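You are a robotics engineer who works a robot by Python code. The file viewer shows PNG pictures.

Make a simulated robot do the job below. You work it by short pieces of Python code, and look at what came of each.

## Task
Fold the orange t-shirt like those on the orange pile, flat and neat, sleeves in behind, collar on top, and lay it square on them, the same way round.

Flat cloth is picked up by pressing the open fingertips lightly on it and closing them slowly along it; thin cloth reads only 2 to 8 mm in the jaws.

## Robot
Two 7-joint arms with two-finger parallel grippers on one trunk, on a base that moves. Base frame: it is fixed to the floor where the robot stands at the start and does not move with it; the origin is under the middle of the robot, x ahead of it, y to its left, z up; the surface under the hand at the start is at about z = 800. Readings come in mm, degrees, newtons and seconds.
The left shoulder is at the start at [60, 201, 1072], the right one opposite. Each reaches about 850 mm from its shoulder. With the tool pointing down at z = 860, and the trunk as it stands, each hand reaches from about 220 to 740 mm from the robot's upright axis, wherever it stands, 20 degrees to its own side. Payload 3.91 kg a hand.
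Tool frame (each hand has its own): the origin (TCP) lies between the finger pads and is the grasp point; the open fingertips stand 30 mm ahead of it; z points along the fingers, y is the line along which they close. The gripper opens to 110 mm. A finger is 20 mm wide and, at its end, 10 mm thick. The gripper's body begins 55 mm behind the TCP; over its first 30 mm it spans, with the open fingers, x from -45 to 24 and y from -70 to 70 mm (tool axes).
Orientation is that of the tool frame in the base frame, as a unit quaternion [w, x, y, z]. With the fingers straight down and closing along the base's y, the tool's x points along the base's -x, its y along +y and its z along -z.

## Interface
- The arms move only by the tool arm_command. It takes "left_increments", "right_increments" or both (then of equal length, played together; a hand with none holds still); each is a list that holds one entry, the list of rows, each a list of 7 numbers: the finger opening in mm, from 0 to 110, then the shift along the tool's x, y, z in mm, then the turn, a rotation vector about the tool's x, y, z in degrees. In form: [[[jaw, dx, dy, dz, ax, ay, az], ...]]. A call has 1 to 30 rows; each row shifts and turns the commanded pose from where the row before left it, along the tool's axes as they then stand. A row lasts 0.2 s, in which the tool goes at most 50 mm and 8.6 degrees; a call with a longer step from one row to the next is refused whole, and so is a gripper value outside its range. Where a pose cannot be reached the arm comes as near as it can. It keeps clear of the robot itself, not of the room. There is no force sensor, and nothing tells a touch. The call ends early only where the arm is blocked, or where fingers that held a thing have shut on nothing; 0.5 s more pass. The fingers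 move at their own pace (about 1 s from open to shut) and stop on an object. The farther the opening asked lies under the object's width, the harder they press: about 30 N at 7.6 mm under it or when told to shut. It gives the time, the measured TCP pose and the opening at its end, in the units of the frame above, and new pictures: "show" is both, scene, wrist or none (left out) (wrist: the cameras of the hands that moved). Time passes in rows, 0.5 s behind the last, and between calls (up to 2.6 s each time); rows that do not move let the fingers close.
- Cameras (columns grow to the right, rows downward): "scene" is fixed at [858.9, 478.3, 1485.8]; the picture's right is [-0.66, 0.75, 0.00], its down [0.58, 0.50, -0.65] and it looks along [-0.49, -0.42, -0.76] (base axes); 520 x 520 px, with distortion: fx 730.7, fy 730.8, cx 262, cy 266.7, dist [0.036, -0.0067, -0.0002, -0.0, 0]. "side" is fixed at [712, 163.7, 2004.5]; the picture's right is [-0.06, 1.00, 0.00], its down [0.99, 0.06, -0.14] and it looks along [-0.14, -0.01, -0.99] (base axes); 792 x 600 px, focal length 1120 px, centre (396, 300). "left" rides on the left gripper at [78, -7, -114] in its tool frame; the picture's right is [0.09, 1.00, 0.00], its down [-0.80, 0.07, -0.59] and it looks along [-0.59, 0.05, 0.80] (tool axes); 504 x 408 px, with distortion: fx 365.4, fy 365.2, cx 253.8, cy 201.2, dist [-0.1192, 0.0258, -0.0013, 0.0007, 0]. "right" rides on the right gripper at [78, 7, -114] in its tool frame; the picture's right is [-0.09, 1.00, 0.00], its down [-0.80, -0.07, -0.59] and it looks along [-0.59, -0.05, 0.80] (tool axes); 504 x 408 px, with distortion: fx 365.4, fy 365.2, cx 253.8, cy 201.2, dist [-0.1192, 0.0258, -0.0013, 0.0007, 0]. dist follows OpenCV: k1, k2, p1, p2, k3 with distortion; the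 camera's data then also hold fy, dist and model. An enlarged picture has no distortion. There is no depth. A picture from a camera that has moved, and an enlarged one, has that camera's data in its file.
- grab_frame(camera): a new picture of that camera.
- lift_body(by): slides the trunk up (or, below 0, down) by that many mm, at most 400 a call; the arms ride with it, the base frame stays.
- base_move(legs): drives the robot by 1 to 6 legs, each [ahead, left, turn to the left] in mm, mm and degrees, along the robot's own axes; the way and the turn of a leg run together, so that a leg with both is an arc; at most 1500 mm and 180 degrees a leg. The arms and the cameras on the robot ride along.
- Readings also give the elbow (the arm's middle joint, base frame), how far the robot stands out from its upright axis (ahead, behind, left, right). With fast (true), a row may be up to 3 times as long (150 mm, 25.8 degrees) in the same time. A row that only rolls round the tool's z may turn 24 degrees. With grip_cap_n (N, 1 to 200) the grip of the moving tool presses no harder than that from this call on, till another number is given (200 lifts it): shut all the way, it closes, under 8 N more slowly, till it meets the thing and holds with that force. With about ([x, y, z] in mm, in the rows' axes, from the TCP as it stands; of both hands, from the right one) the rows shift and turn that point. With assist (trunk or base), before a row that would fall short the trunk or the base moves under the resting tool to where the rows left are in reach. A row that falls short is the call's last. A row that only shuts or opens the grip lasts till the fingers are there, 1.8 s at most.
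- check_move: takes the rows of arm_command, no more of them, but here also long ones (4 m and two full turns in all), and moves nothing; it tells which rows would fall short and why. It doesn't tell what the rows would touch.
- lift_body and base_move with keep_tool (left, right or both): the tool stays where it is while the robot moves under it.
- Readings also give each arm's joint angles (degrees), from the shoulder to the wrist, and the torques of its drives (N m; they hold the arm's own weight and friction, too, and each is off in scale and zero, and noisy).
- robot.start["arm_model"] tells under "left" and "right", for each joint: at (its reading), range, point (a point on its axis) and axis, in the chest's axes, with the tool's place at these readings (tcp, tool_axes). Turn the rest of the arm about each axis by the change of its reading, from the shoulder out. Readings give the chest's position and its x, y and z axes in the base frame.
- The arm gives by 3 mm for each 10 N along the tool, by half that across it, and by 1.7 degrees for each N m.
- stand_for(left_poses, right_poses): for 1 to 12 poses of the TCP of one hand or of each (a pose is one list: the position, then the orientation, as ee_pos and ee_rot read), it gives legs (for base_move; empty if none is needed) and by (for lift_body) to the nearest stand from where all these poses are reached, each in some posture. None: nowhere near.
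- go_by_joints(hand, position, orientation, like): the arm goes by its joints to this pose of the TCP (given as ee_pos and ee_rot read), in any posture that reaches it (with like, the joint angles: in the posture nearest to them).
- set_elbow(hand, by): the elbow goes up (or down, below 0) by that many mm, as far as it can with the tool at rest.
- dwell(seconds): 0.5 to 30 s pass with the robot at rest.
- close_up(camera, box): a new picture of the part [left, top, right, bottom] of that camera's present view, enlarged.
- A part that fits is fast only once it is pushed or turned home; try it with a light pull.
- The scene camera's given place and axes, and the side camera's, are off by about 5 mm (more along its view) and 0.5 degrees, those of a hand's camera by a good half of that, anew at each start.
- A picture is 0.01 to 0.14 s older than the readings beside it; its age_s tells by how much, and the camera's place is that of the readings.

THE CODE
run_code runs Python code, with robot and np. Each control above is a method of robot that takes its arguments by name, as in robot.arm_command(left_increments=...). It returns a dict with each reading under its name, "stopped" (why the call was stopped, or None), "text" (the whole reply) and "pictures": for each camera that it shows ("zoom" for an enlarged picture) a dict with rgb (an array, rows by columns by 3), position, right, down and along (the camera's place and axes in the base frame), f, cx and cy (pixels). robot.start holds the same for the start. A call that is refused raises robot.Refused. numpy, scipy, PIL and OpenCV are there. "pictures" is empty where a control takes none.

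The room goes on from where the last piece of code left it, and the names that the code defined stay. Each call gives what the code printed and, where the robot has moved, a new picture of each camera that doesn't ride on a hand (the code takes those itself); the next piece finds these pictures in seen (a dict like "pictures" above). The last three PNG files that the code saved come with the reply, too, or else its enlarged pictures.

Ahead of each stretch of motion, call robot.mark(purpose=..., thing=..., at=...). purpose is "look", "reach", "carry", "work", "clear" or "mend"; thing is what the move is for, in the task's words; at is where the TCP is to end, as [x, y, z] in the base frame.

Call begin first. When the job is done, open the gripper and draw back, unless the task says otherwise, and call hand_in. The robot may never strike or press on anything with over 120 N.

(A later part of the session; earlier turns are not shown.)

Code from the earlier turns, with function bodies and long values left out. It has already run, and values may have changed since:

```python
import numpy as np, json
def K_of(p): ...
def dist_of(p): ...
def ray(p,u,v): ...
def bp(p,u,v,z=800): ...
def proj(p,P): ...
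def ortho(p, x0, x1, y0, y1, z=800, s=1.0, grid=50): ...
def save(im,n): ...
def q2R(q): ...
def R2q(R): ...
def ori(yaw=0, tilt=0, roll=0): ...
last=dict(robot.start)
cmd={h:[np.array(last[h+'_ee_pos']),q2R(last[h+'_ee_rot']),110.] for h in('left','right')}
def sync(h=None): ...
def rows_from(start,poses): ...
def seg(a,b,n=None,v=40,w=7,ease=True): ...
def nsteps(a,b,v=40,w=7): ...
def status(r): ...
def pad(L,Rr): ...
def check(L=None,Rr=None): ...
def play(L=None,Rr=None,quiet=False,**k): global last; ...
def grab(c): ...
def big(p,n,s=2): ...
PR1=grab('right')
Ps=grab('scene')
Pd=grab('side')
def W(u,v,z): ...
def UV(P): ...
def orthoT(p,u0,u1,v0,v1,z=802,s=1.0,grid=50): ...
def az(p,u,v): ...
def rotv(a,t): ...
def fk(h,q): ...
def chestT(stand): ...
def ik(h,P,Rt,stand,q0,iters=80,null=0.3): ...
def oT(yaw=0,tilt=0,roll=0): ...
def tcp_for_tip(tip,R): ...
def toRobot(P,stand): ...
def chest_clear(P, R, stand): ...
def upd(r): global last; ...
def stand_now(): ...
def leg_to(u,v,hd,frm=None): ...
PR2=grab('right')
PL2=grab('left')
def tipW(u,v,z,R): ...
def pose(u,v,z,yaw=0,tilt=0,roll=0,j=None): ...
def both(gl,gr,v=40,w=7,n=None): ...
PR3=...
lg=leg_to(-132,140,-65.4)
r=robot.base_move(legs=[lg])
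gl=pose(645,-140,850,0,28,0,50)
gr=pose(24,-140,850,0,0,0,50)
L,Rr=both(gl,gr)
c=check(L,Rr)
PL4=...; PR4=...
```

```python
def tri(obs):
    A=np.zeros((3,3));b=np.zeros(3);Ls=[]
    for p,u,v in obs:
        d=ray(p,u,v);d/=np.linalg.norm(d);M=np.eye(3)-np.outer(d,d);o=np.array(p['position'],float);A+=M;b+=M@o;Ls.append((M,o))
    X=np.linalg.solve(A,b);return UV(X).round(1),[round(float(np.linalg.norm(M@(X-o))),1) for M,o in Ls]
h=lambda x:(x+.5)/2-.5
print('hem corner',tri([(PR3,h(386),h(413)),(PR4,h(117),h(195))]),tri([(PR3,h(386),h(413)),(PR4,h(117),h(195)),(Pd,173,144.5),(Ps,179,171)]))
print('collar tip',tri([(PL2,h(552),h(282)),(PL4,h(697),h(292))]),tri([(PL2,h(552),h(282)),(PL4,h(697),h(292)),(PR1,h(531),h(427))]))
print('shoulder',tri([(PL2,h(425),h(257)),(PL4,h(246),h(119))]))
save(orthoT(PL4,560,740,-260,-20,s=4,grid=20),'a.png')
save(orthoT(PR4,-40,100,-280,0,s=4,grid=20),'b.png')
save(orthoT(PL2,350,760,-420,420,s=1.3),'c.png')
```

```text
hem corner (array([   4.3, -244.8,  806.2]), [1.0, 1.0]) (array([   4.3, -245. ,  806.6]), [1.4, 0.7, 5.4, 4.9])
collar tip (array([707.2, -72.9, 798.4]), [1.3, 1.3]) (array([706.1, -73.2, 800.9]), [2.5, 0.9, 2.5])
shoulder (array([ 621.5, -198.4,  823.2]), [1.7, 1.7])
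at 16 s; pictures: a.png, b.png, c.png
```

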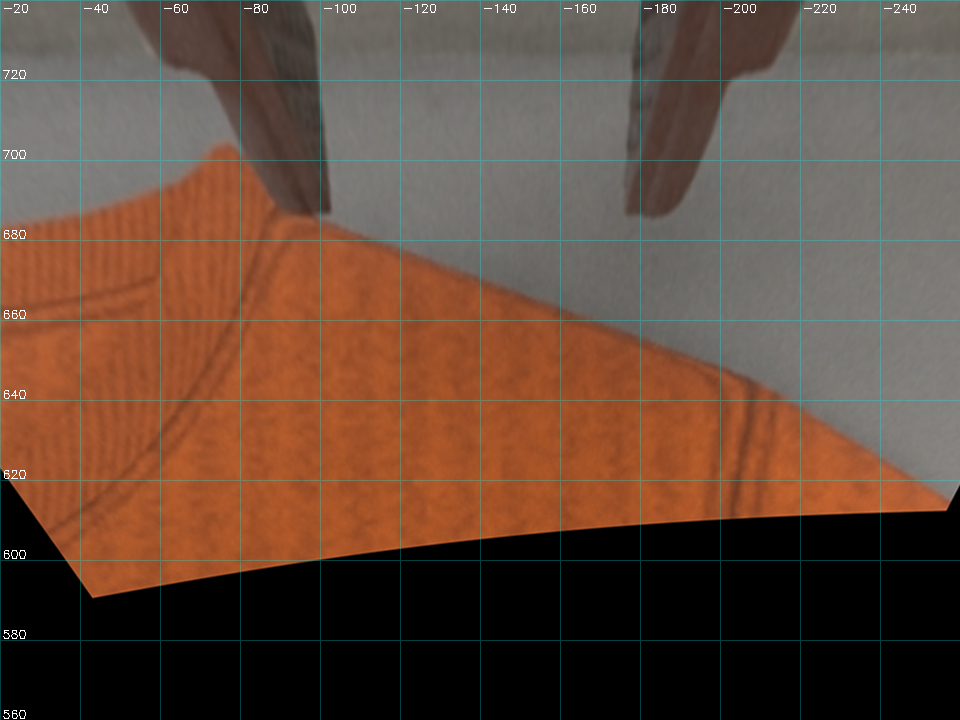

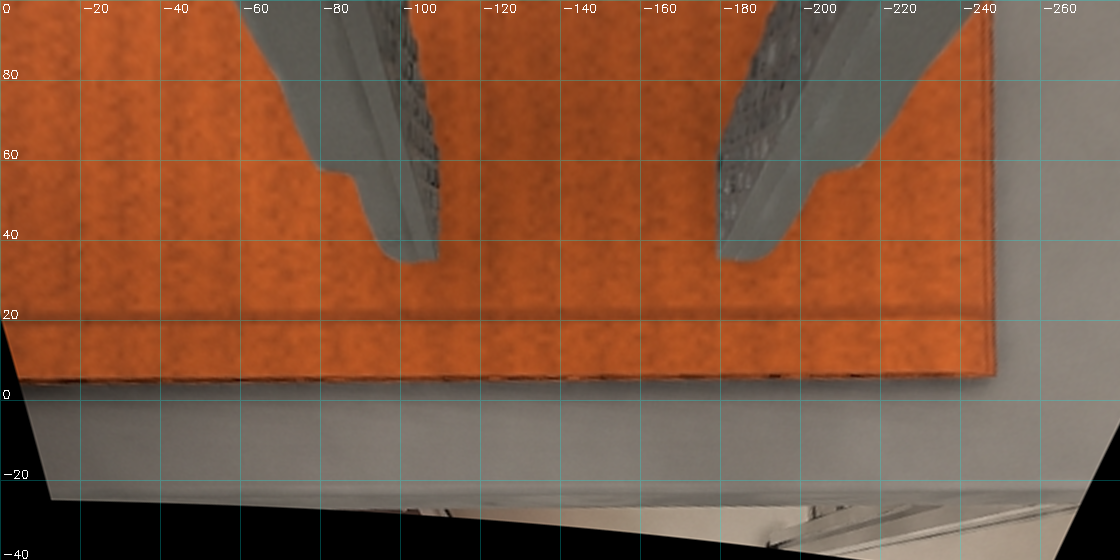

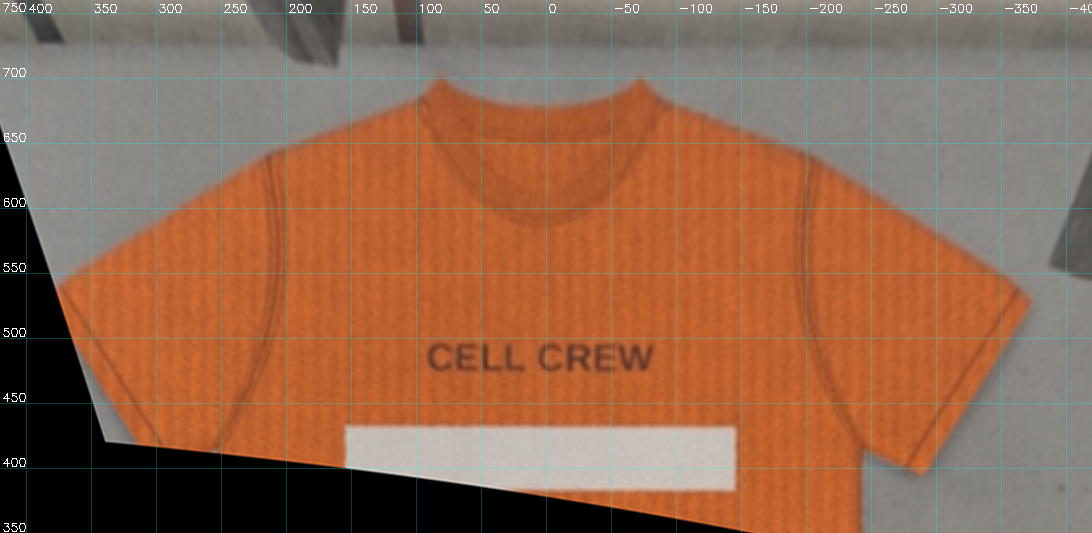

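```python
def tip_pose(u,v,zlow,yaw=0,tilt=0,roll=0,j=None):
    R=oT(yaw,tilt,roll);dz=10*abs(R[2,0]);return (W(u,v,zlow+dz)-30*R[:,2],R,j)
def force(h,r,r0):
    q=r[h+'_joint angles'];p,R,pts,axs=fk(h,q);J=np.cross(axs,(p+30*R[:,2]-pts)/1000)
    dt=np.array(r[h+'_joint torques'])-np.array(r0[h+'_joint torques'])
    return (-np.linalg.lstsq(J,dt,rcond=None)[0]).round(1)
robot.mark(purpose='reach',thing='orange t-shirt, right fold line at shoulder and hem',at=W(645,-138,830).round().tolist())
L,Rr=both(tip_pose(655,-137,808,0,28,0,50),tip_pose(22,-139,808,0,0,0,50),n=4)
r0=play(L,Rr);print(r0['left_joint torques'],r0['right_joint torques'])
L,Rr=both(tip_pose(655,-137,800,0,28,0,50),tip_pose(22,-139,800,0,0,0,50),n=2)
r=play(L,Rr);print(r['left_joint torques'],r['right_joint torques'],force('left',r,r0),force('right',r,r0))
big(grab('right'),'r.png');big(grab('left'),'l.png')
```

```text
t 17.6 stopped None robot [193.2, 271.4, -59.1] chest [197.6, 266.6, 1143.9]
  left [998.5, 77.9, 840.3] err [ 0.4 -0.3  1.1] ang 0.1 w 50.1 q [36.3, 64.4, 4.5, 55.9, -62.0, 35.9, 72.1] elb [713.0, 223.0, 1220.0]
  right [383.2, 8.5, 837.9] err [ 0.1  0.2 -0.1] ang 0.3 w 49.7 q [-36.7, 65.6, -2.0, 113.3, -48.5, 19.3, 18.6] elb [287.0, -35.0, 1338.0]
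[-5.3, -29.49, 2.07, -3.57, -0.26, -0.33, 0.11] [-6.11, -19.54, 1.16, -0.72, -0.13, -0.15, 0.09]
t 18.2 stopped None robot [193.2, 271.4, -59.1] chest [197.1, 266.7, 1144.1]
  left [998.8, 77.6, 834.9] err [ 0.7 -0.6  3.7] ang 0.2 w 50.1 q [36.4, 65.2, 4.3, 55.2, -62.0, 35.5, 72.2] elb [714.0, 222.0, 1215.0]
  right [382.7, 8.5, 832.6] err [-0.4  0.2  2.6] ang 0.3 w 49.7 q [-36.9, 66.6, -2.5, 112.9, -48.7, 18.6, 18.9] elb [292.0, -33.0, 1334.0]
[-4.59, -25.69, 1.48, -3.29, -0.2, -0.21, 0.13] [-6.1, -15.78, 1.06, -0.62, -0.1, -0.35, 0.11] [-3.8 -3.   8.1] [ 0.2 -2.1 11.7]
at 18 s; pictures: scene, side, r.png, l.png
```

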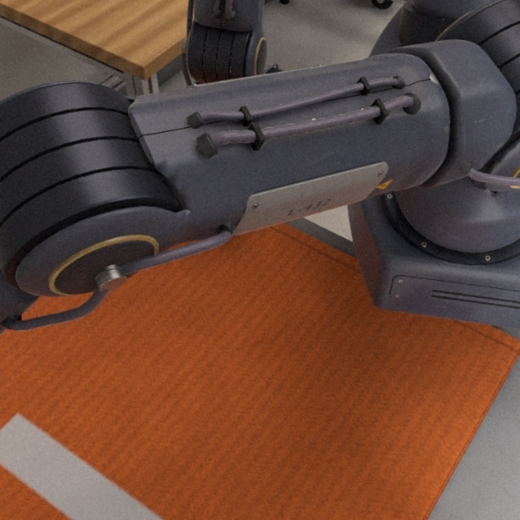

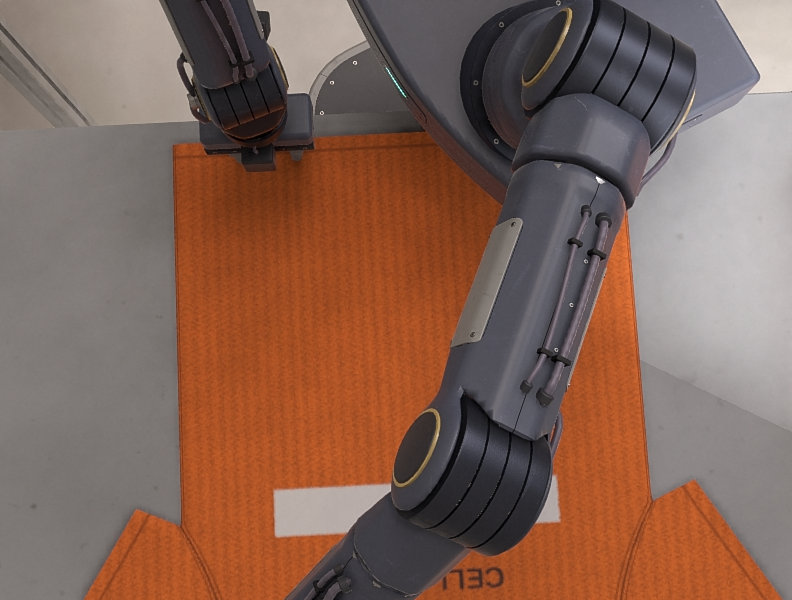

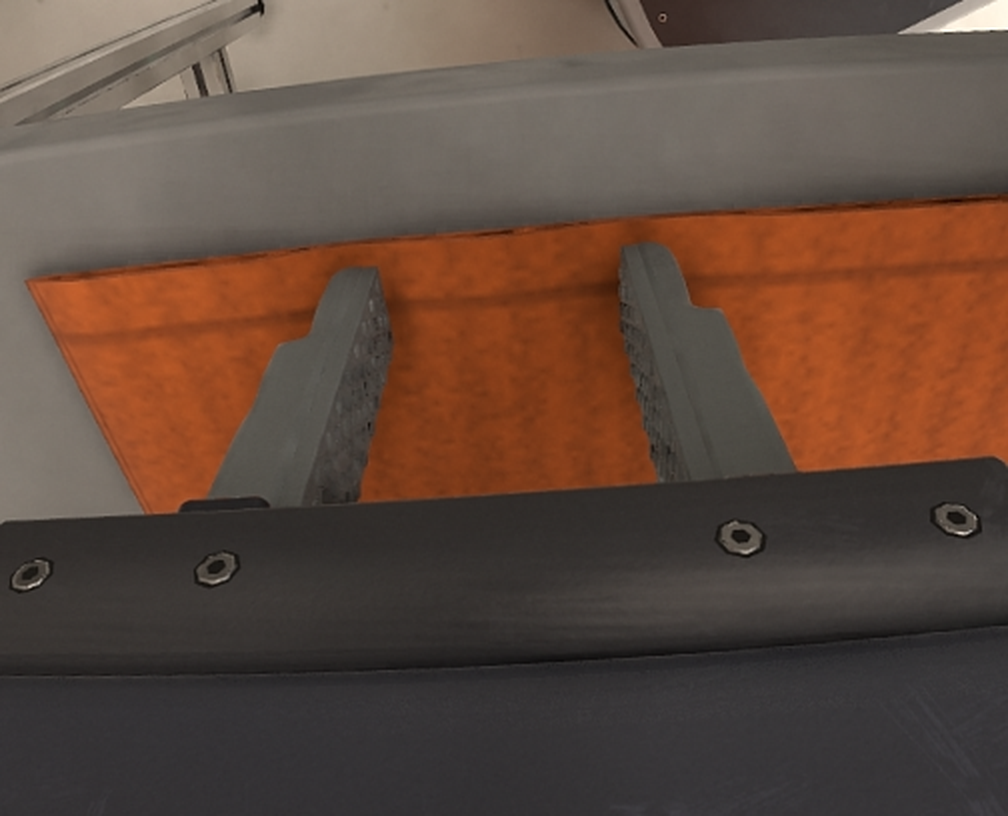

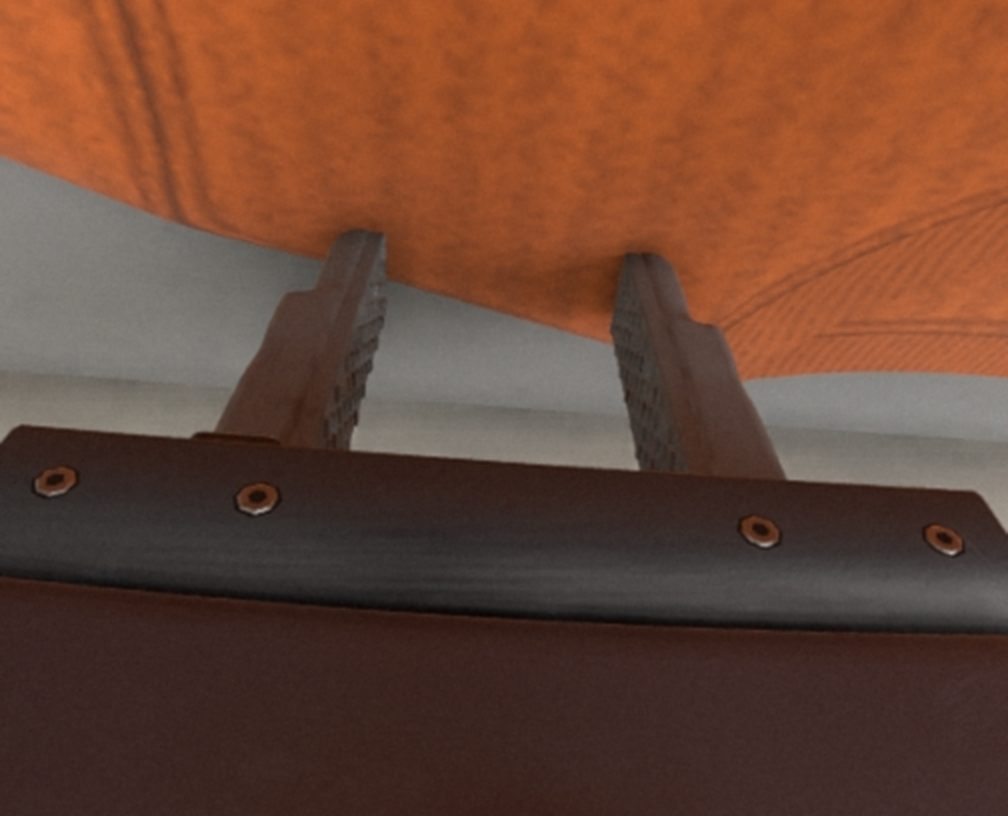

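```python
def jaws(h,js): return [(cmd[h][0].copy(),cmd[h][1].copy(),j) for j in js]
js=[45,40,35,30,25,20,15,10,5,0,0]
r=play(jaws('left',js),jaws('right',js));print(force('left',r,r0),force('right',r,r0))
big(grab('right'),'r.png');big(grab('left'),'l.png')
```

```text
t 27.4 stopped None robot [193.2, 271.4, -59.1] chest [197.1, 266.7, 1143.9]
  left [998.6, 77.1, 835.0] err [ 0.5 -1.1  3.8] ang 0.5 w 5.3 q [36.0, 65.2, 3.8, 55.5, -62.3, 35.1, 73.0] elb [713.0, 220.0, 1215.0]
  right [383.2, 8.0, 832.7] err [ 0.1 -0.3  2.7] ang 0.2 w 4.9 q [-36.8, 66.5, -2.6, 112.9, -48.8, 18.4, 18.8] elb [291.0, -34.0, 1334.0]
[-2.7 -2.2  8.1] [ 1.4 -0.4 10.4]
at 27 s; pictures: scene, side, r.png, l.png
```

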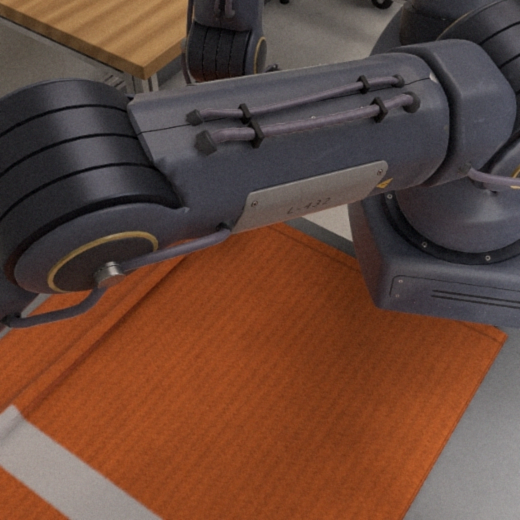

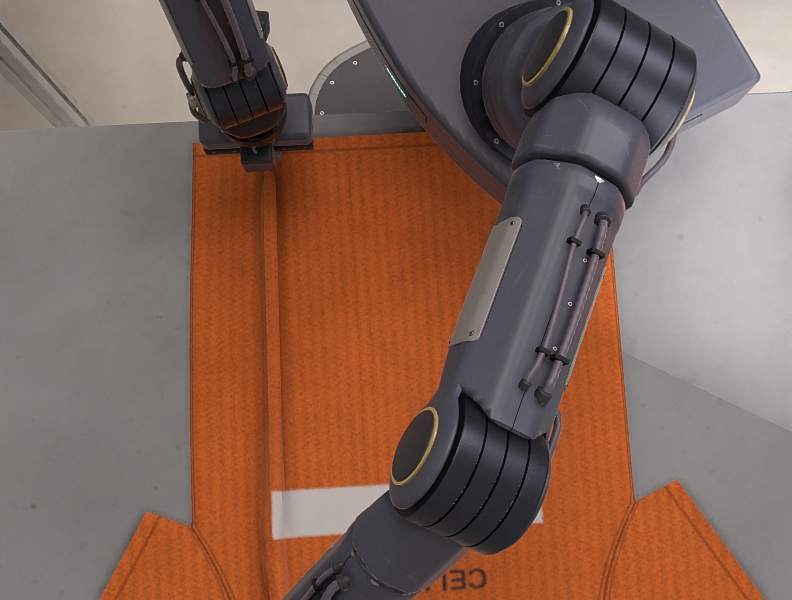

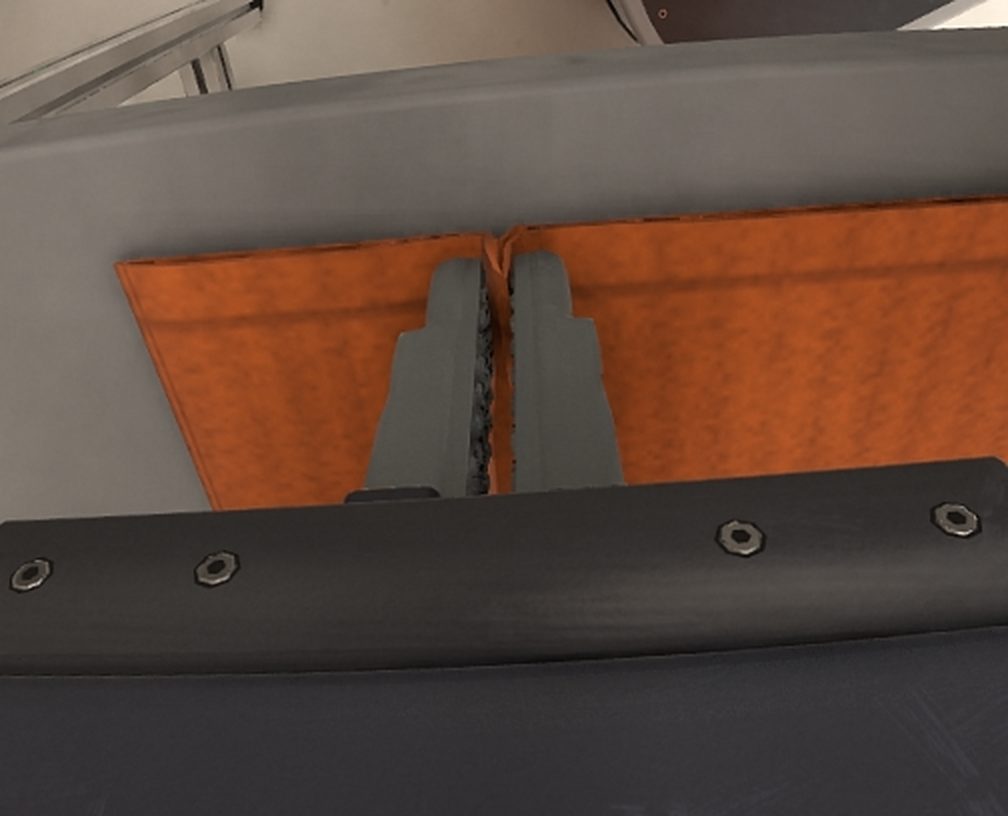

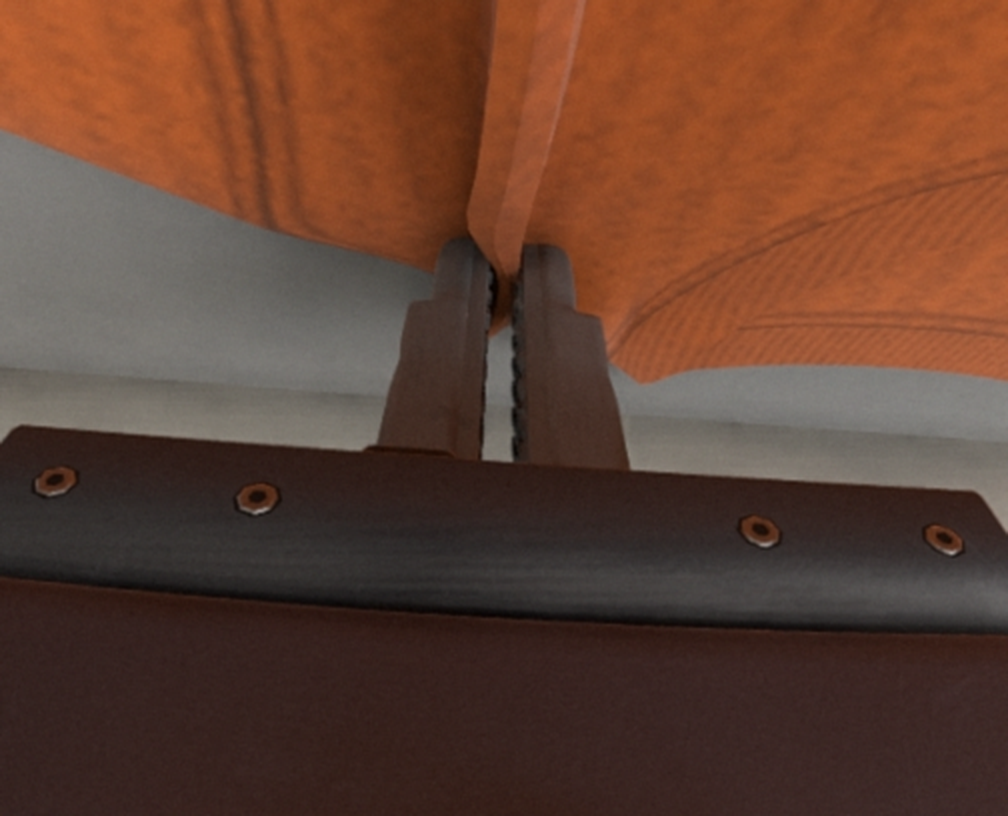

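```python
Ps2=grab('scene')
for z in (790,800,810,820,830,840):
    a=bp(Ps,493,169,z=z)-np.array([1.4,0.8,0]);b=toRobot(bp(Ps2,378,309,z=z+72),stand_now());print(z,a[:2].round(0),b[:2].round(0))
UF,UN=655,22
def pair(du,v,z,rollf,rolln,tilt=28,j=0,st=0):
    return pose(UF+du+st,v+1,z+4.7,0,tilt,rollf,j),pose(UN+du,v-1,z,0,0,rolln,j)
def path(keys,v=35):
    # keys: rows of numbers for pair(); smooth curve through them
    from scipy.interpolate import PchipInterpolator
    K=np.array(keys,float);s=np.r_[0,np.cumsum(np.linalg.norm(np.diff(K[:,:3],axis=0),axis=1))]
    f=PchipInterpolator(s,K,axis=0);n=int(np.ceil(s[-1]/v*1.25));t=np.arange(1,n+1)/n;t=.5*t+.5*(3*t*t-2*t**3)
    ps=[pair(k[0],k[1],k[2],k[3],k[4],28,0,k[5]) for k in f(t*s[-1])]
    return [p[0] for p in ps],[p[1] for p in ps]
L1,R1=path([(0,-138,800,0,0,0),(-3,-145,850,-3,-2,1),(-15,-190,950,-18,-12,2)],v=28)
L2,R2=path([(-15,-190,950,-18,-12,2),(-40,-310,1150,-48,-32,3),(-58,-410,1325,-66,-45,3)],v=35)
c=check(L1+L2,R1+R2) if len(L1+L2)<=30 else print(len(L1+L2))
if 'every row is in reach' in c['text']:
    robot.mark(purpose='work',thing='orange t-shirt: lift by the right fold line to turn it over',at=L2[-1][0].round().tolist())
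    r=play(L1,R1)
    big(grab('right'),'r.png');big(grab('left'),'l.png')
```

```text
790 [ 67. 216.] [121. 194.]
800 [ 79. 220.] [121. 201.]
810 [ 90. 224.] [122. 209.]
820 [101. 228.] [122. 217.]
830 [113. 231.] [123. 224.]
840 [124. 235.] [124. 232.]
every row is in reach
t 29.4 stopped None robot [193.2, 271.4, -59.1] chest [197.1, 266.7, 1144.9]
  left [989.6, 32.9, 981.4] err [-0.4 -0.3  1.5] ang 0.2 w 3.1 q [38.6, 47.4, 14.9, 66.4, -54.1, 31.6, 70.4] elb [691.0, 269.0, 1307.0]
  right [373.1, -38.7, 979.4] err [-0.1  0.2  0.1] ang 0.2 w 4.5 q [-39.2, 41.3, 0.7, 118.6, -47.2, 37.6, 15.1] elb [181.0, -12.0, 1432.0]
at 30 s; pictures: scene, side, r.png, l.png
```

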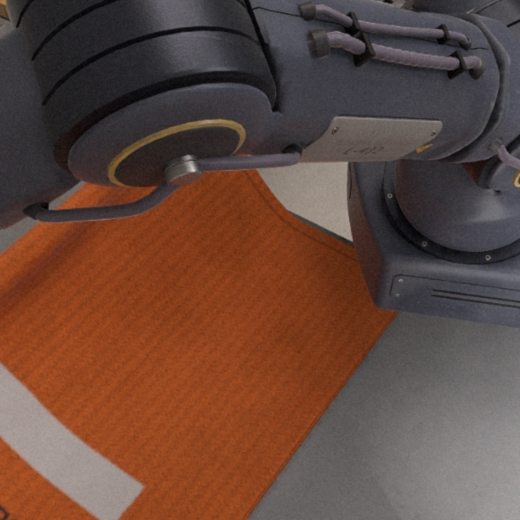

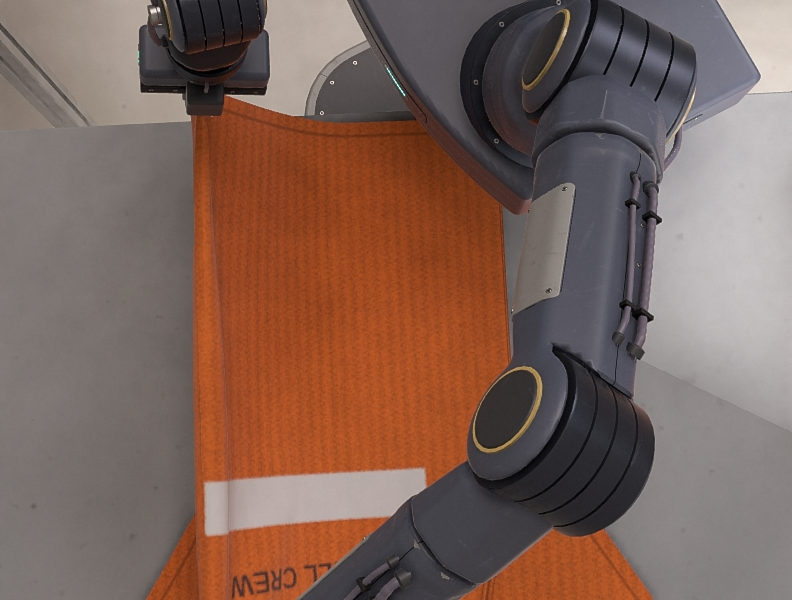

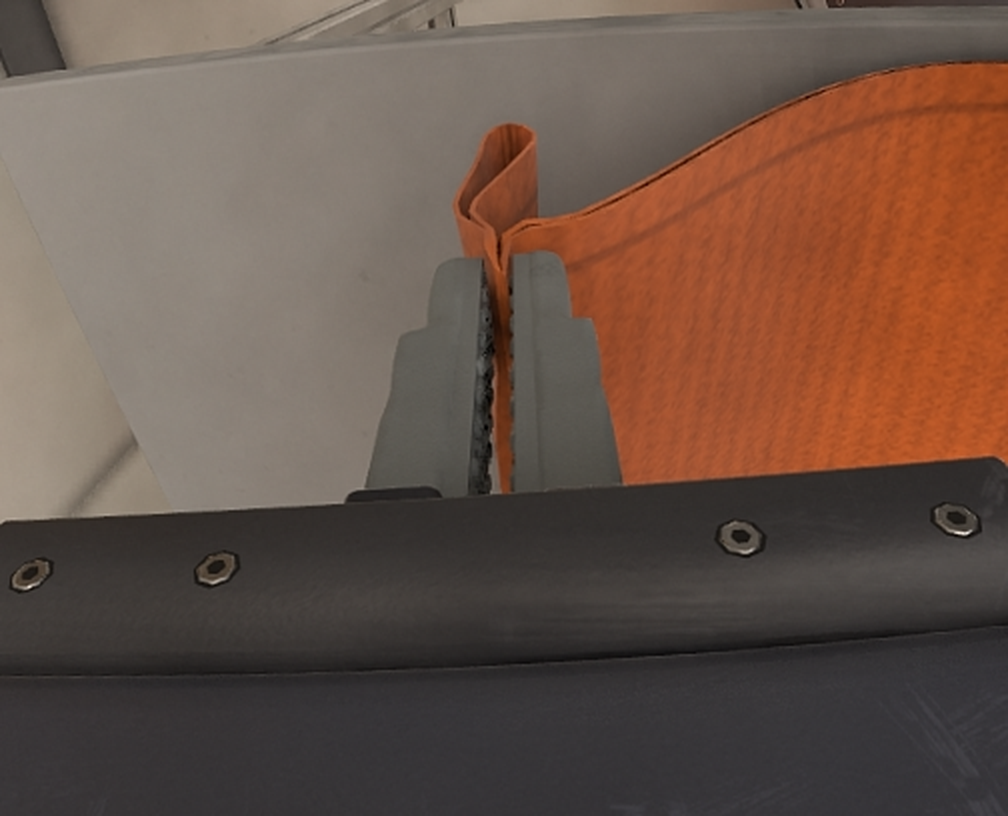

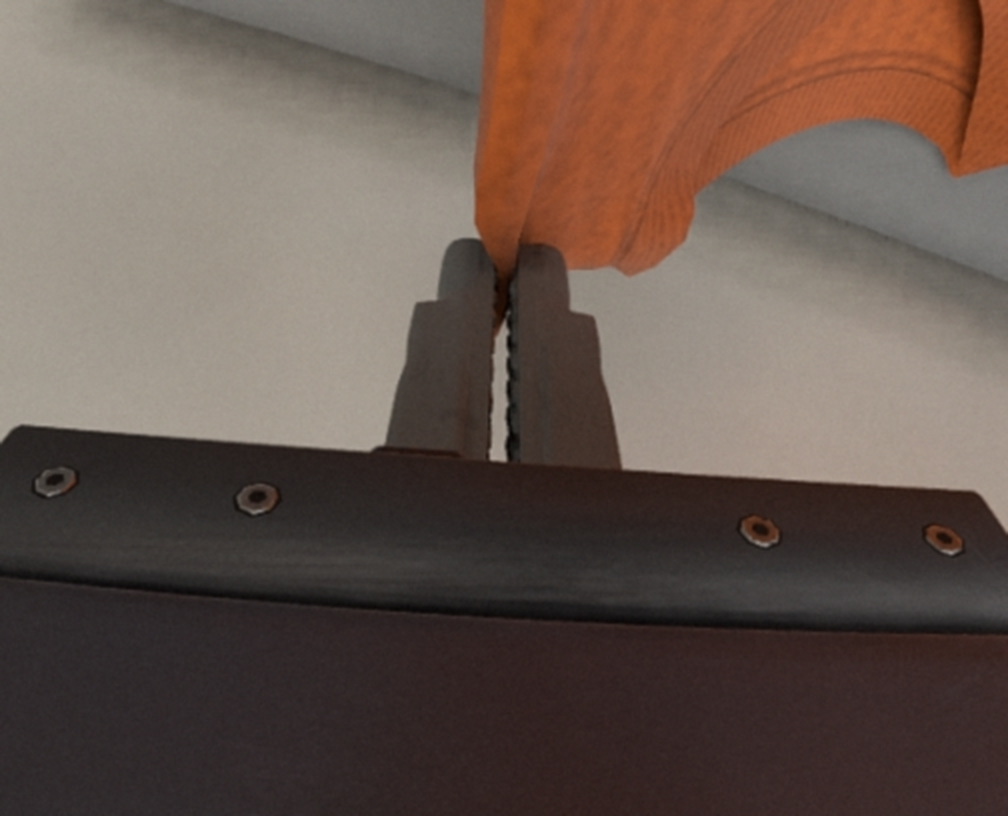

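```python
z=robot.close_up(camera='left',box=[205,95,305,185]);big(z['pictures']['zoom'],'a.png')
z=robot.close_up(camera='right',box=[200,55,310,155]);big(z['pictures']['zoom'],'b.png')
print(last['left_joint torques'],last['right_joint torques'])
```

```text
[-4.18, -27.89, 3.54, -4.56, -0.1, -0.88, 0.09] [-4.88, -15.2, 1.39, -2.62, -0.14, 0.18, 0.03]
at 30 s; pictures: a.png, b.png
```

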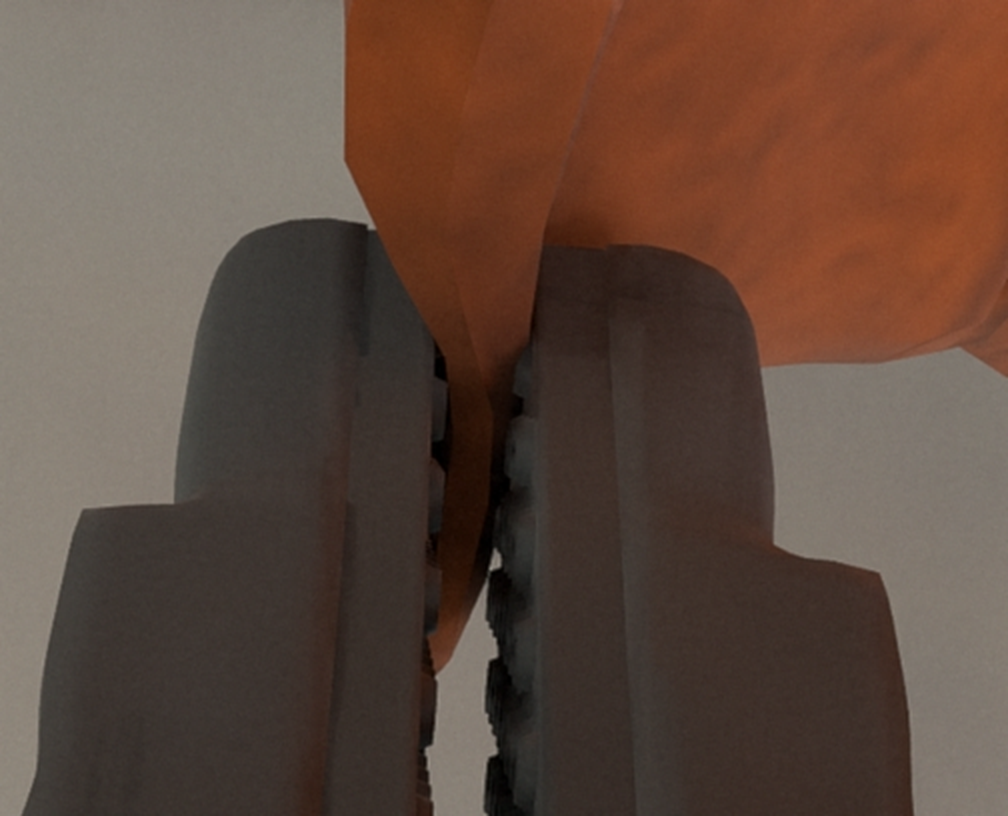

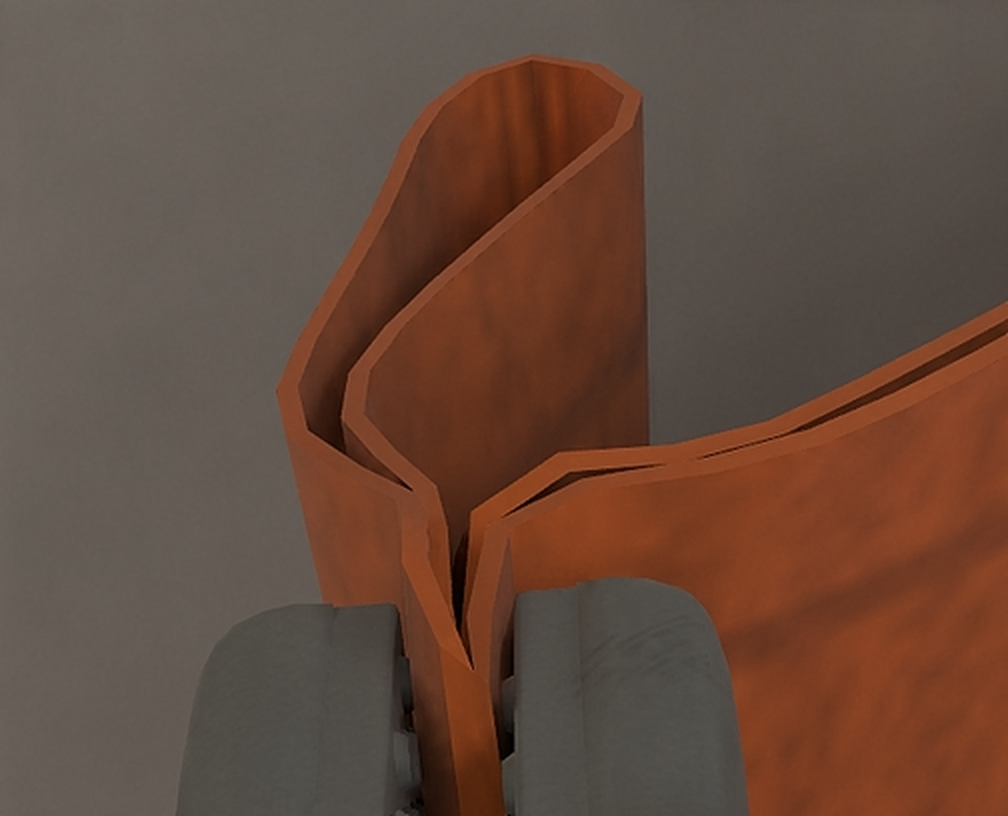

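```python
L2,R2=path([(-15,-190,950,-18,-12,2),(-40,-310,1150,-48,-32,2),(-58,-410,1325,-66,-45,2)],v=32)
r=play(L2,R2)
print(last['left_joint torques'],last['right_joint torques'])
big(grab('right'),'r.png');big(grab('left'),'l.png')
```

```text
t 34.3 stopped None robot [193.2, 271.4, -59.1] chest [196.9, 266.1, 1144.0]
  left [968.9, -174.4, 1341.3] err [-0.7 -0.1  0.8] ang 0.3 w 3.0 q [21.1, 46.2, 34.2, 29.9, -38.8, 36.1, 70.7] elb [655.0, 209.0, 1334.0]
  right [352.0, -247.8, 1346.0] err [-1.  -0.4 -0.2] ang 0.3 w 4.5 q [-38.2, 16.8, -2.5, 80.8, -55.8, 73.1, -23.9] elb [46.0, 19.0, 1469.0]
[-4.86, -29.38, 3.23, -4.02, 0.11, -1.63, 0.07] [-4.74, -12.39, 1.38, -5.48, -1.35, -0.2, 0.05]
at 35 s; pictures: scene, side, r.png, l.png
```

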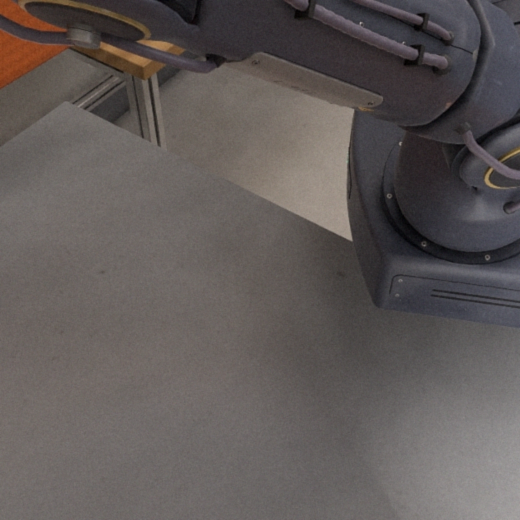

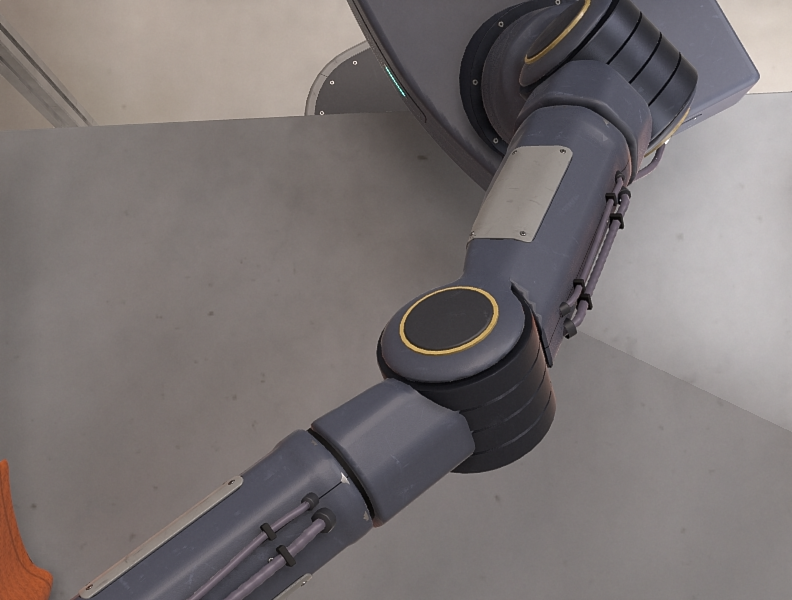

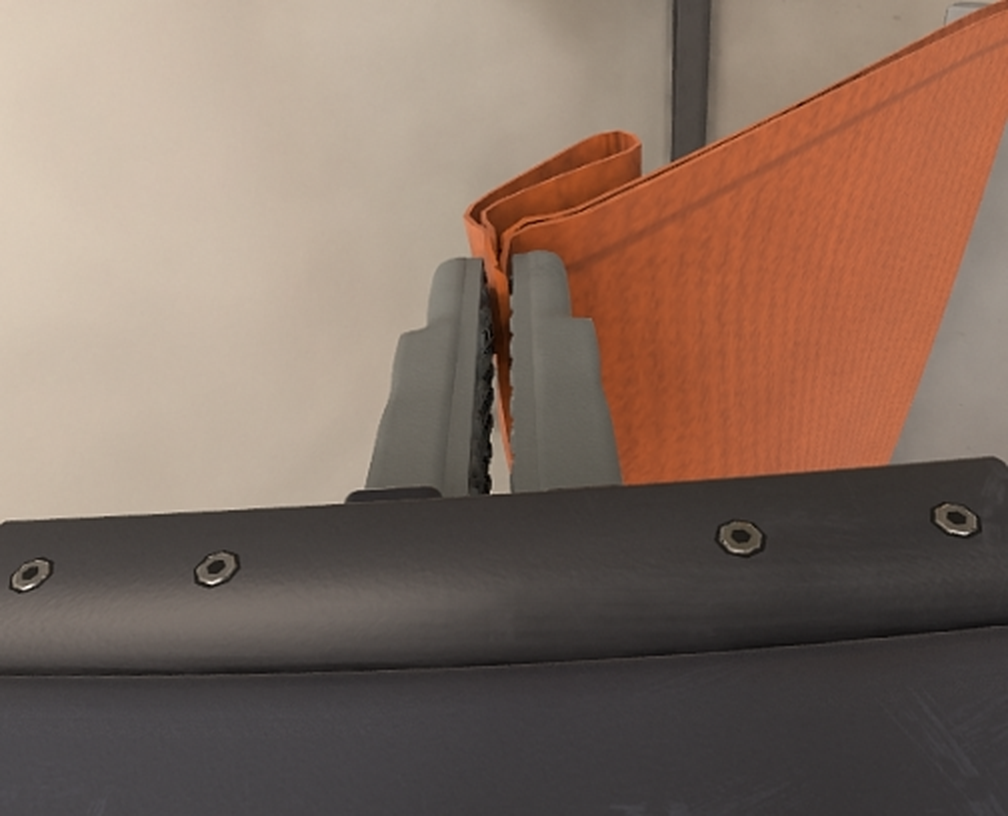

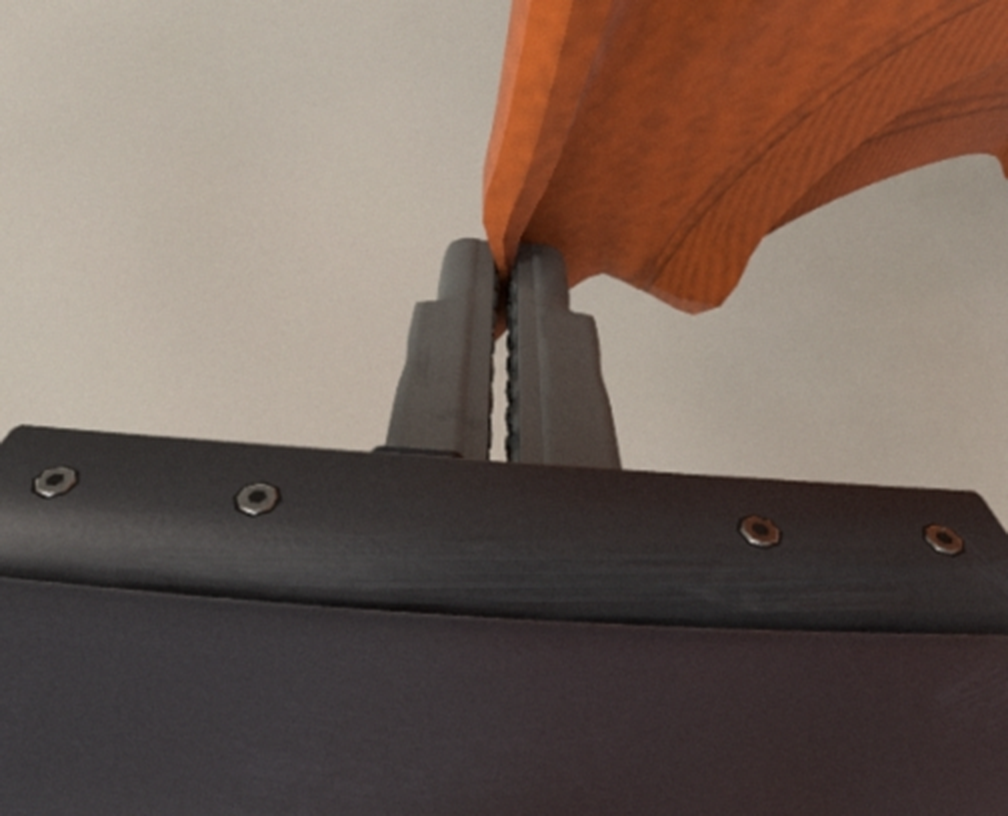

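```python
z=robot.close_up(camera='side',box=[0,440,200,600]);Z=z['pictures']['zoom'];save(Z['rgb'],'a.png')
Pd2=grab('side')
for uv in[(52,578),(48,598),(5,462),(25,545)]: print(uv,[UV(bp(Pd2,*uv,z=zz)).round(0) for zz in(800,830,860,900)])
```

```text
(52, 578) [array([ 469., -387.,  800.]), array([ 466., -378.,  830.]), array([ 464., -369.,  860.]), array([ 460., -357.,  900.])]
(48, 598) [array([ 489., -392.,  800.]), array([ 486., -382.,  830.]), array([ 483., -373.,  860.]), array([ 479., -361.,  900.])]
(5, 462) [array([ 346., -436.,  800.]), array([ 346., -426.,  830.]), array([ 347., -416.,  860.]), array([ 347., -402.,  900.])]
(25, 545) [array([ 434., -415.,  800.]), array([ 432., -406.,  830.]), array([ 430., -396.,  860.]), array([ 428., -383.,  900.])]
at 37 s; pictures: a.png
```

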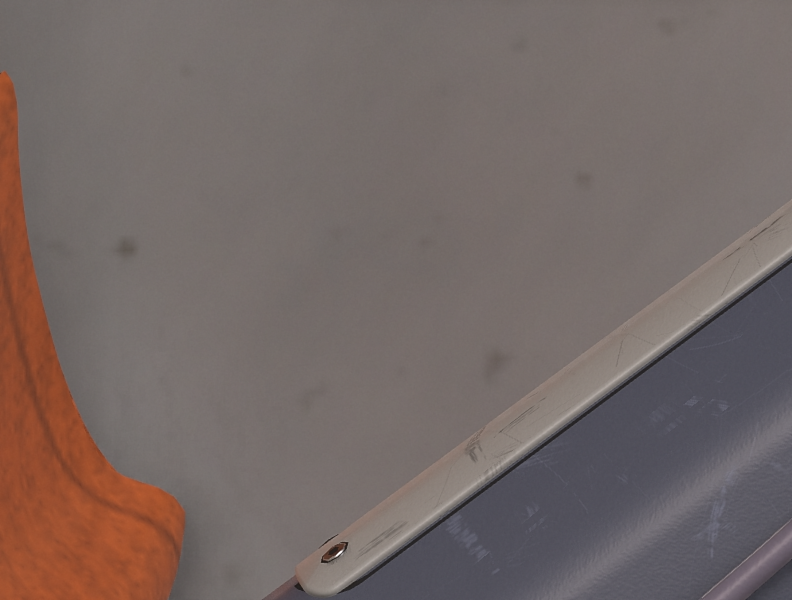

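```python
LA,RA=path([(-58,-410,1325,-66,-45,2),(-58,-398,1350,-67,-44,2),(-58,-370,1356,-66,-42,2),(-58,-325,1322,-65,-37,2),(-58,-125,1125,-58,-16,2)],v=28)
c=check(LA,RA)
st2=list(stand_now());st2[1]+=333
print(ik('left',LA[-1][0],LA[-1][1],st2,last['left_joint angles'])[:2],ik('right',RA[-1][0],RA[-1][1],st2,last['right_joint angles'])[:2])
if 'every row is in reach' in c['text']:
    robot.mark(purpose='work',thing='orange t-shirt: lay it face down with one side folded in',at=pair(-58,205,812,-25,-10)[0][0].round().tolist())
    r=play(LA,RA)
    big(grab('right'),'r.png');big(grab('left'),'l.png')
```

```text
every row is in reach
(array([ 21.25178534,  60.38282436,  24.89287823,  34.70720913,
       -44.2261403 ,  23.19472225,  76.83340815]), np.float64(0.021916941928645454)) (array([-17.96627476,  34.84248934,  -2.80919089,  75.39241667,
       -30.77588913,  65.3620381 , -40.10837995]), np.float64(0.014876870643120326))
t 40.8 stopped None robot [193.2, 271.4, -59.1] chest [196.6, 267.7, 1144.3]
  left [938.0, 107.4, 1144.2] err [-0.5  0.1  0.5] ang 0.4 w 3.0 q [92.2, 32.7, 68.7, 94.5, -22.5, 8.2, 42.4] elb [625.0, 465.0, 1349.0]
  right [323.2, 23.2, 1152.9] err [ 0.1  0.2 -0.9] ang 0.1 w 4.5 q [-50.4, 13.5, 9.1, 118.1, -30.6, 68.1, 8.3] elb [32.0, 41.0, 1474.0]
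at 41 s; pictures: scene, side, r.png, l.png
```

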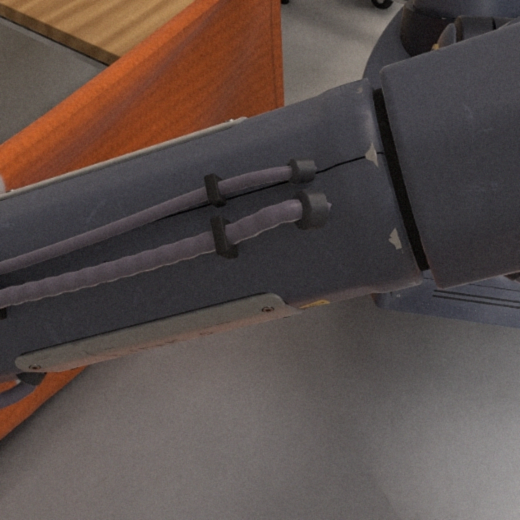

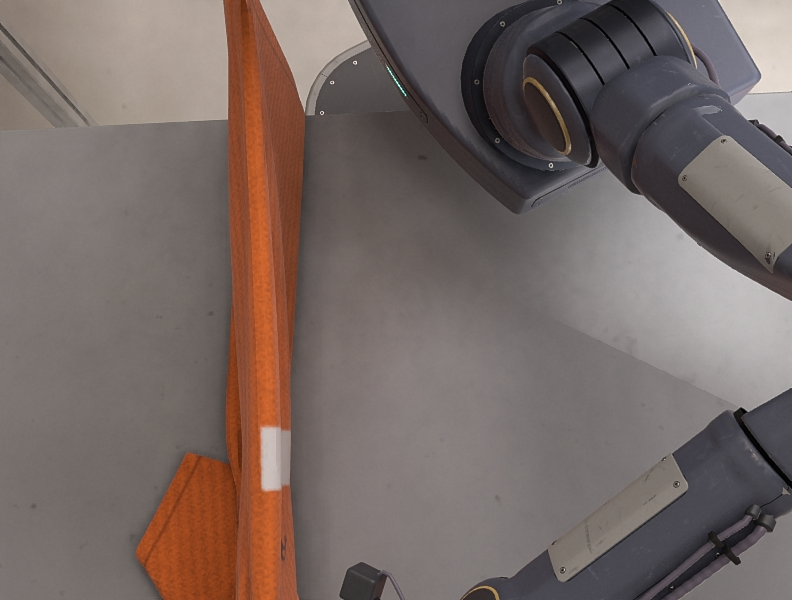

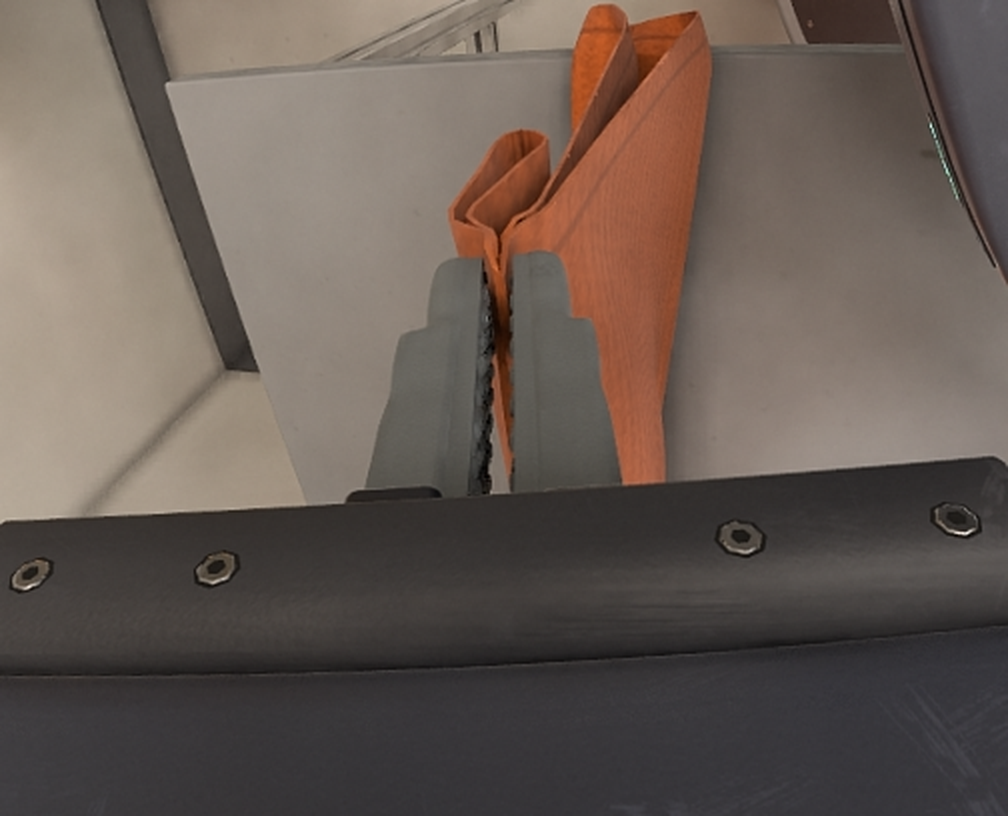

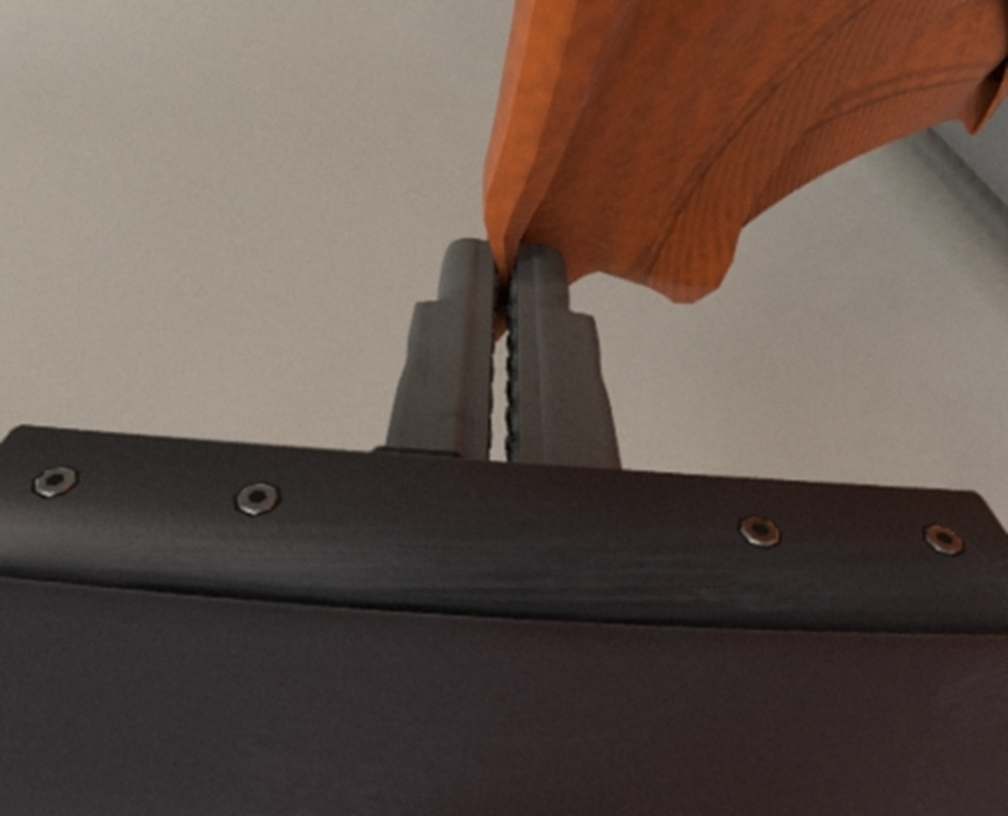

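```python
def leg_shift(du,dv):
    s=stand_now();return leg_to(s[0]+du,s[1]+dv,s[2])
def tipUV(h): return UV(cmd[h][0]+30*cmd[h][1][:,2]).round(1)
r=robot.base_move(legs=[leg_shift(0,80)]);upd(r);print(stand_now(),tipUV('left'),tipUV('right'))
big(grab('right'),'r0.png')
r=robot.base_move(legs=[leg_shift(2,328)],keep_tool='both');upd(r);status(r);print(stand_now(),tipUV('left'),tipUV('right'))
big(grab('right'),'r.png');big(grab('left'),'l.png')
```

```text
(np.float64(-133.26785094614434), np.float64(219.0468897386956), np.float64(-65.1898379429493), np.float64(1144.3)) [ 600.8  -43.4 1130.6] [ -33.6  -46.1 1124.7]
t 51.4 stopped None robot [155.4, 672.5, -58.9] chest [156.0, 670.5, 1145.0]
  left [931.3, 186.3, 1143.7] err [0. 0. 0.] ang 0.0 w 3.0 q [16.9, 56.7, 8.2, 39.2, -21.2, 18.2, 67.6] elb [617.0, 567.0, 1291.0]
  right [316.7, 101.3, 1152.5] err [0. 0. 0.] ang 0.0 w 4.5 q [-17.8, 33.6, -2.1, 77.4, -31.6, 64.9, -39.0] elb [68.0, 343.0, 1429.0]
(np.float64(-131.07746674704882), np.float64(544.1699621544507), np.float64(-65.202609239078), np.float64(1145.0)) [ 600.5  -44.7 1129.8] [ -33.9  -47.5 1123.7]
at 52 s; pictures: scene, side, r0.png, r.png, l.png
```

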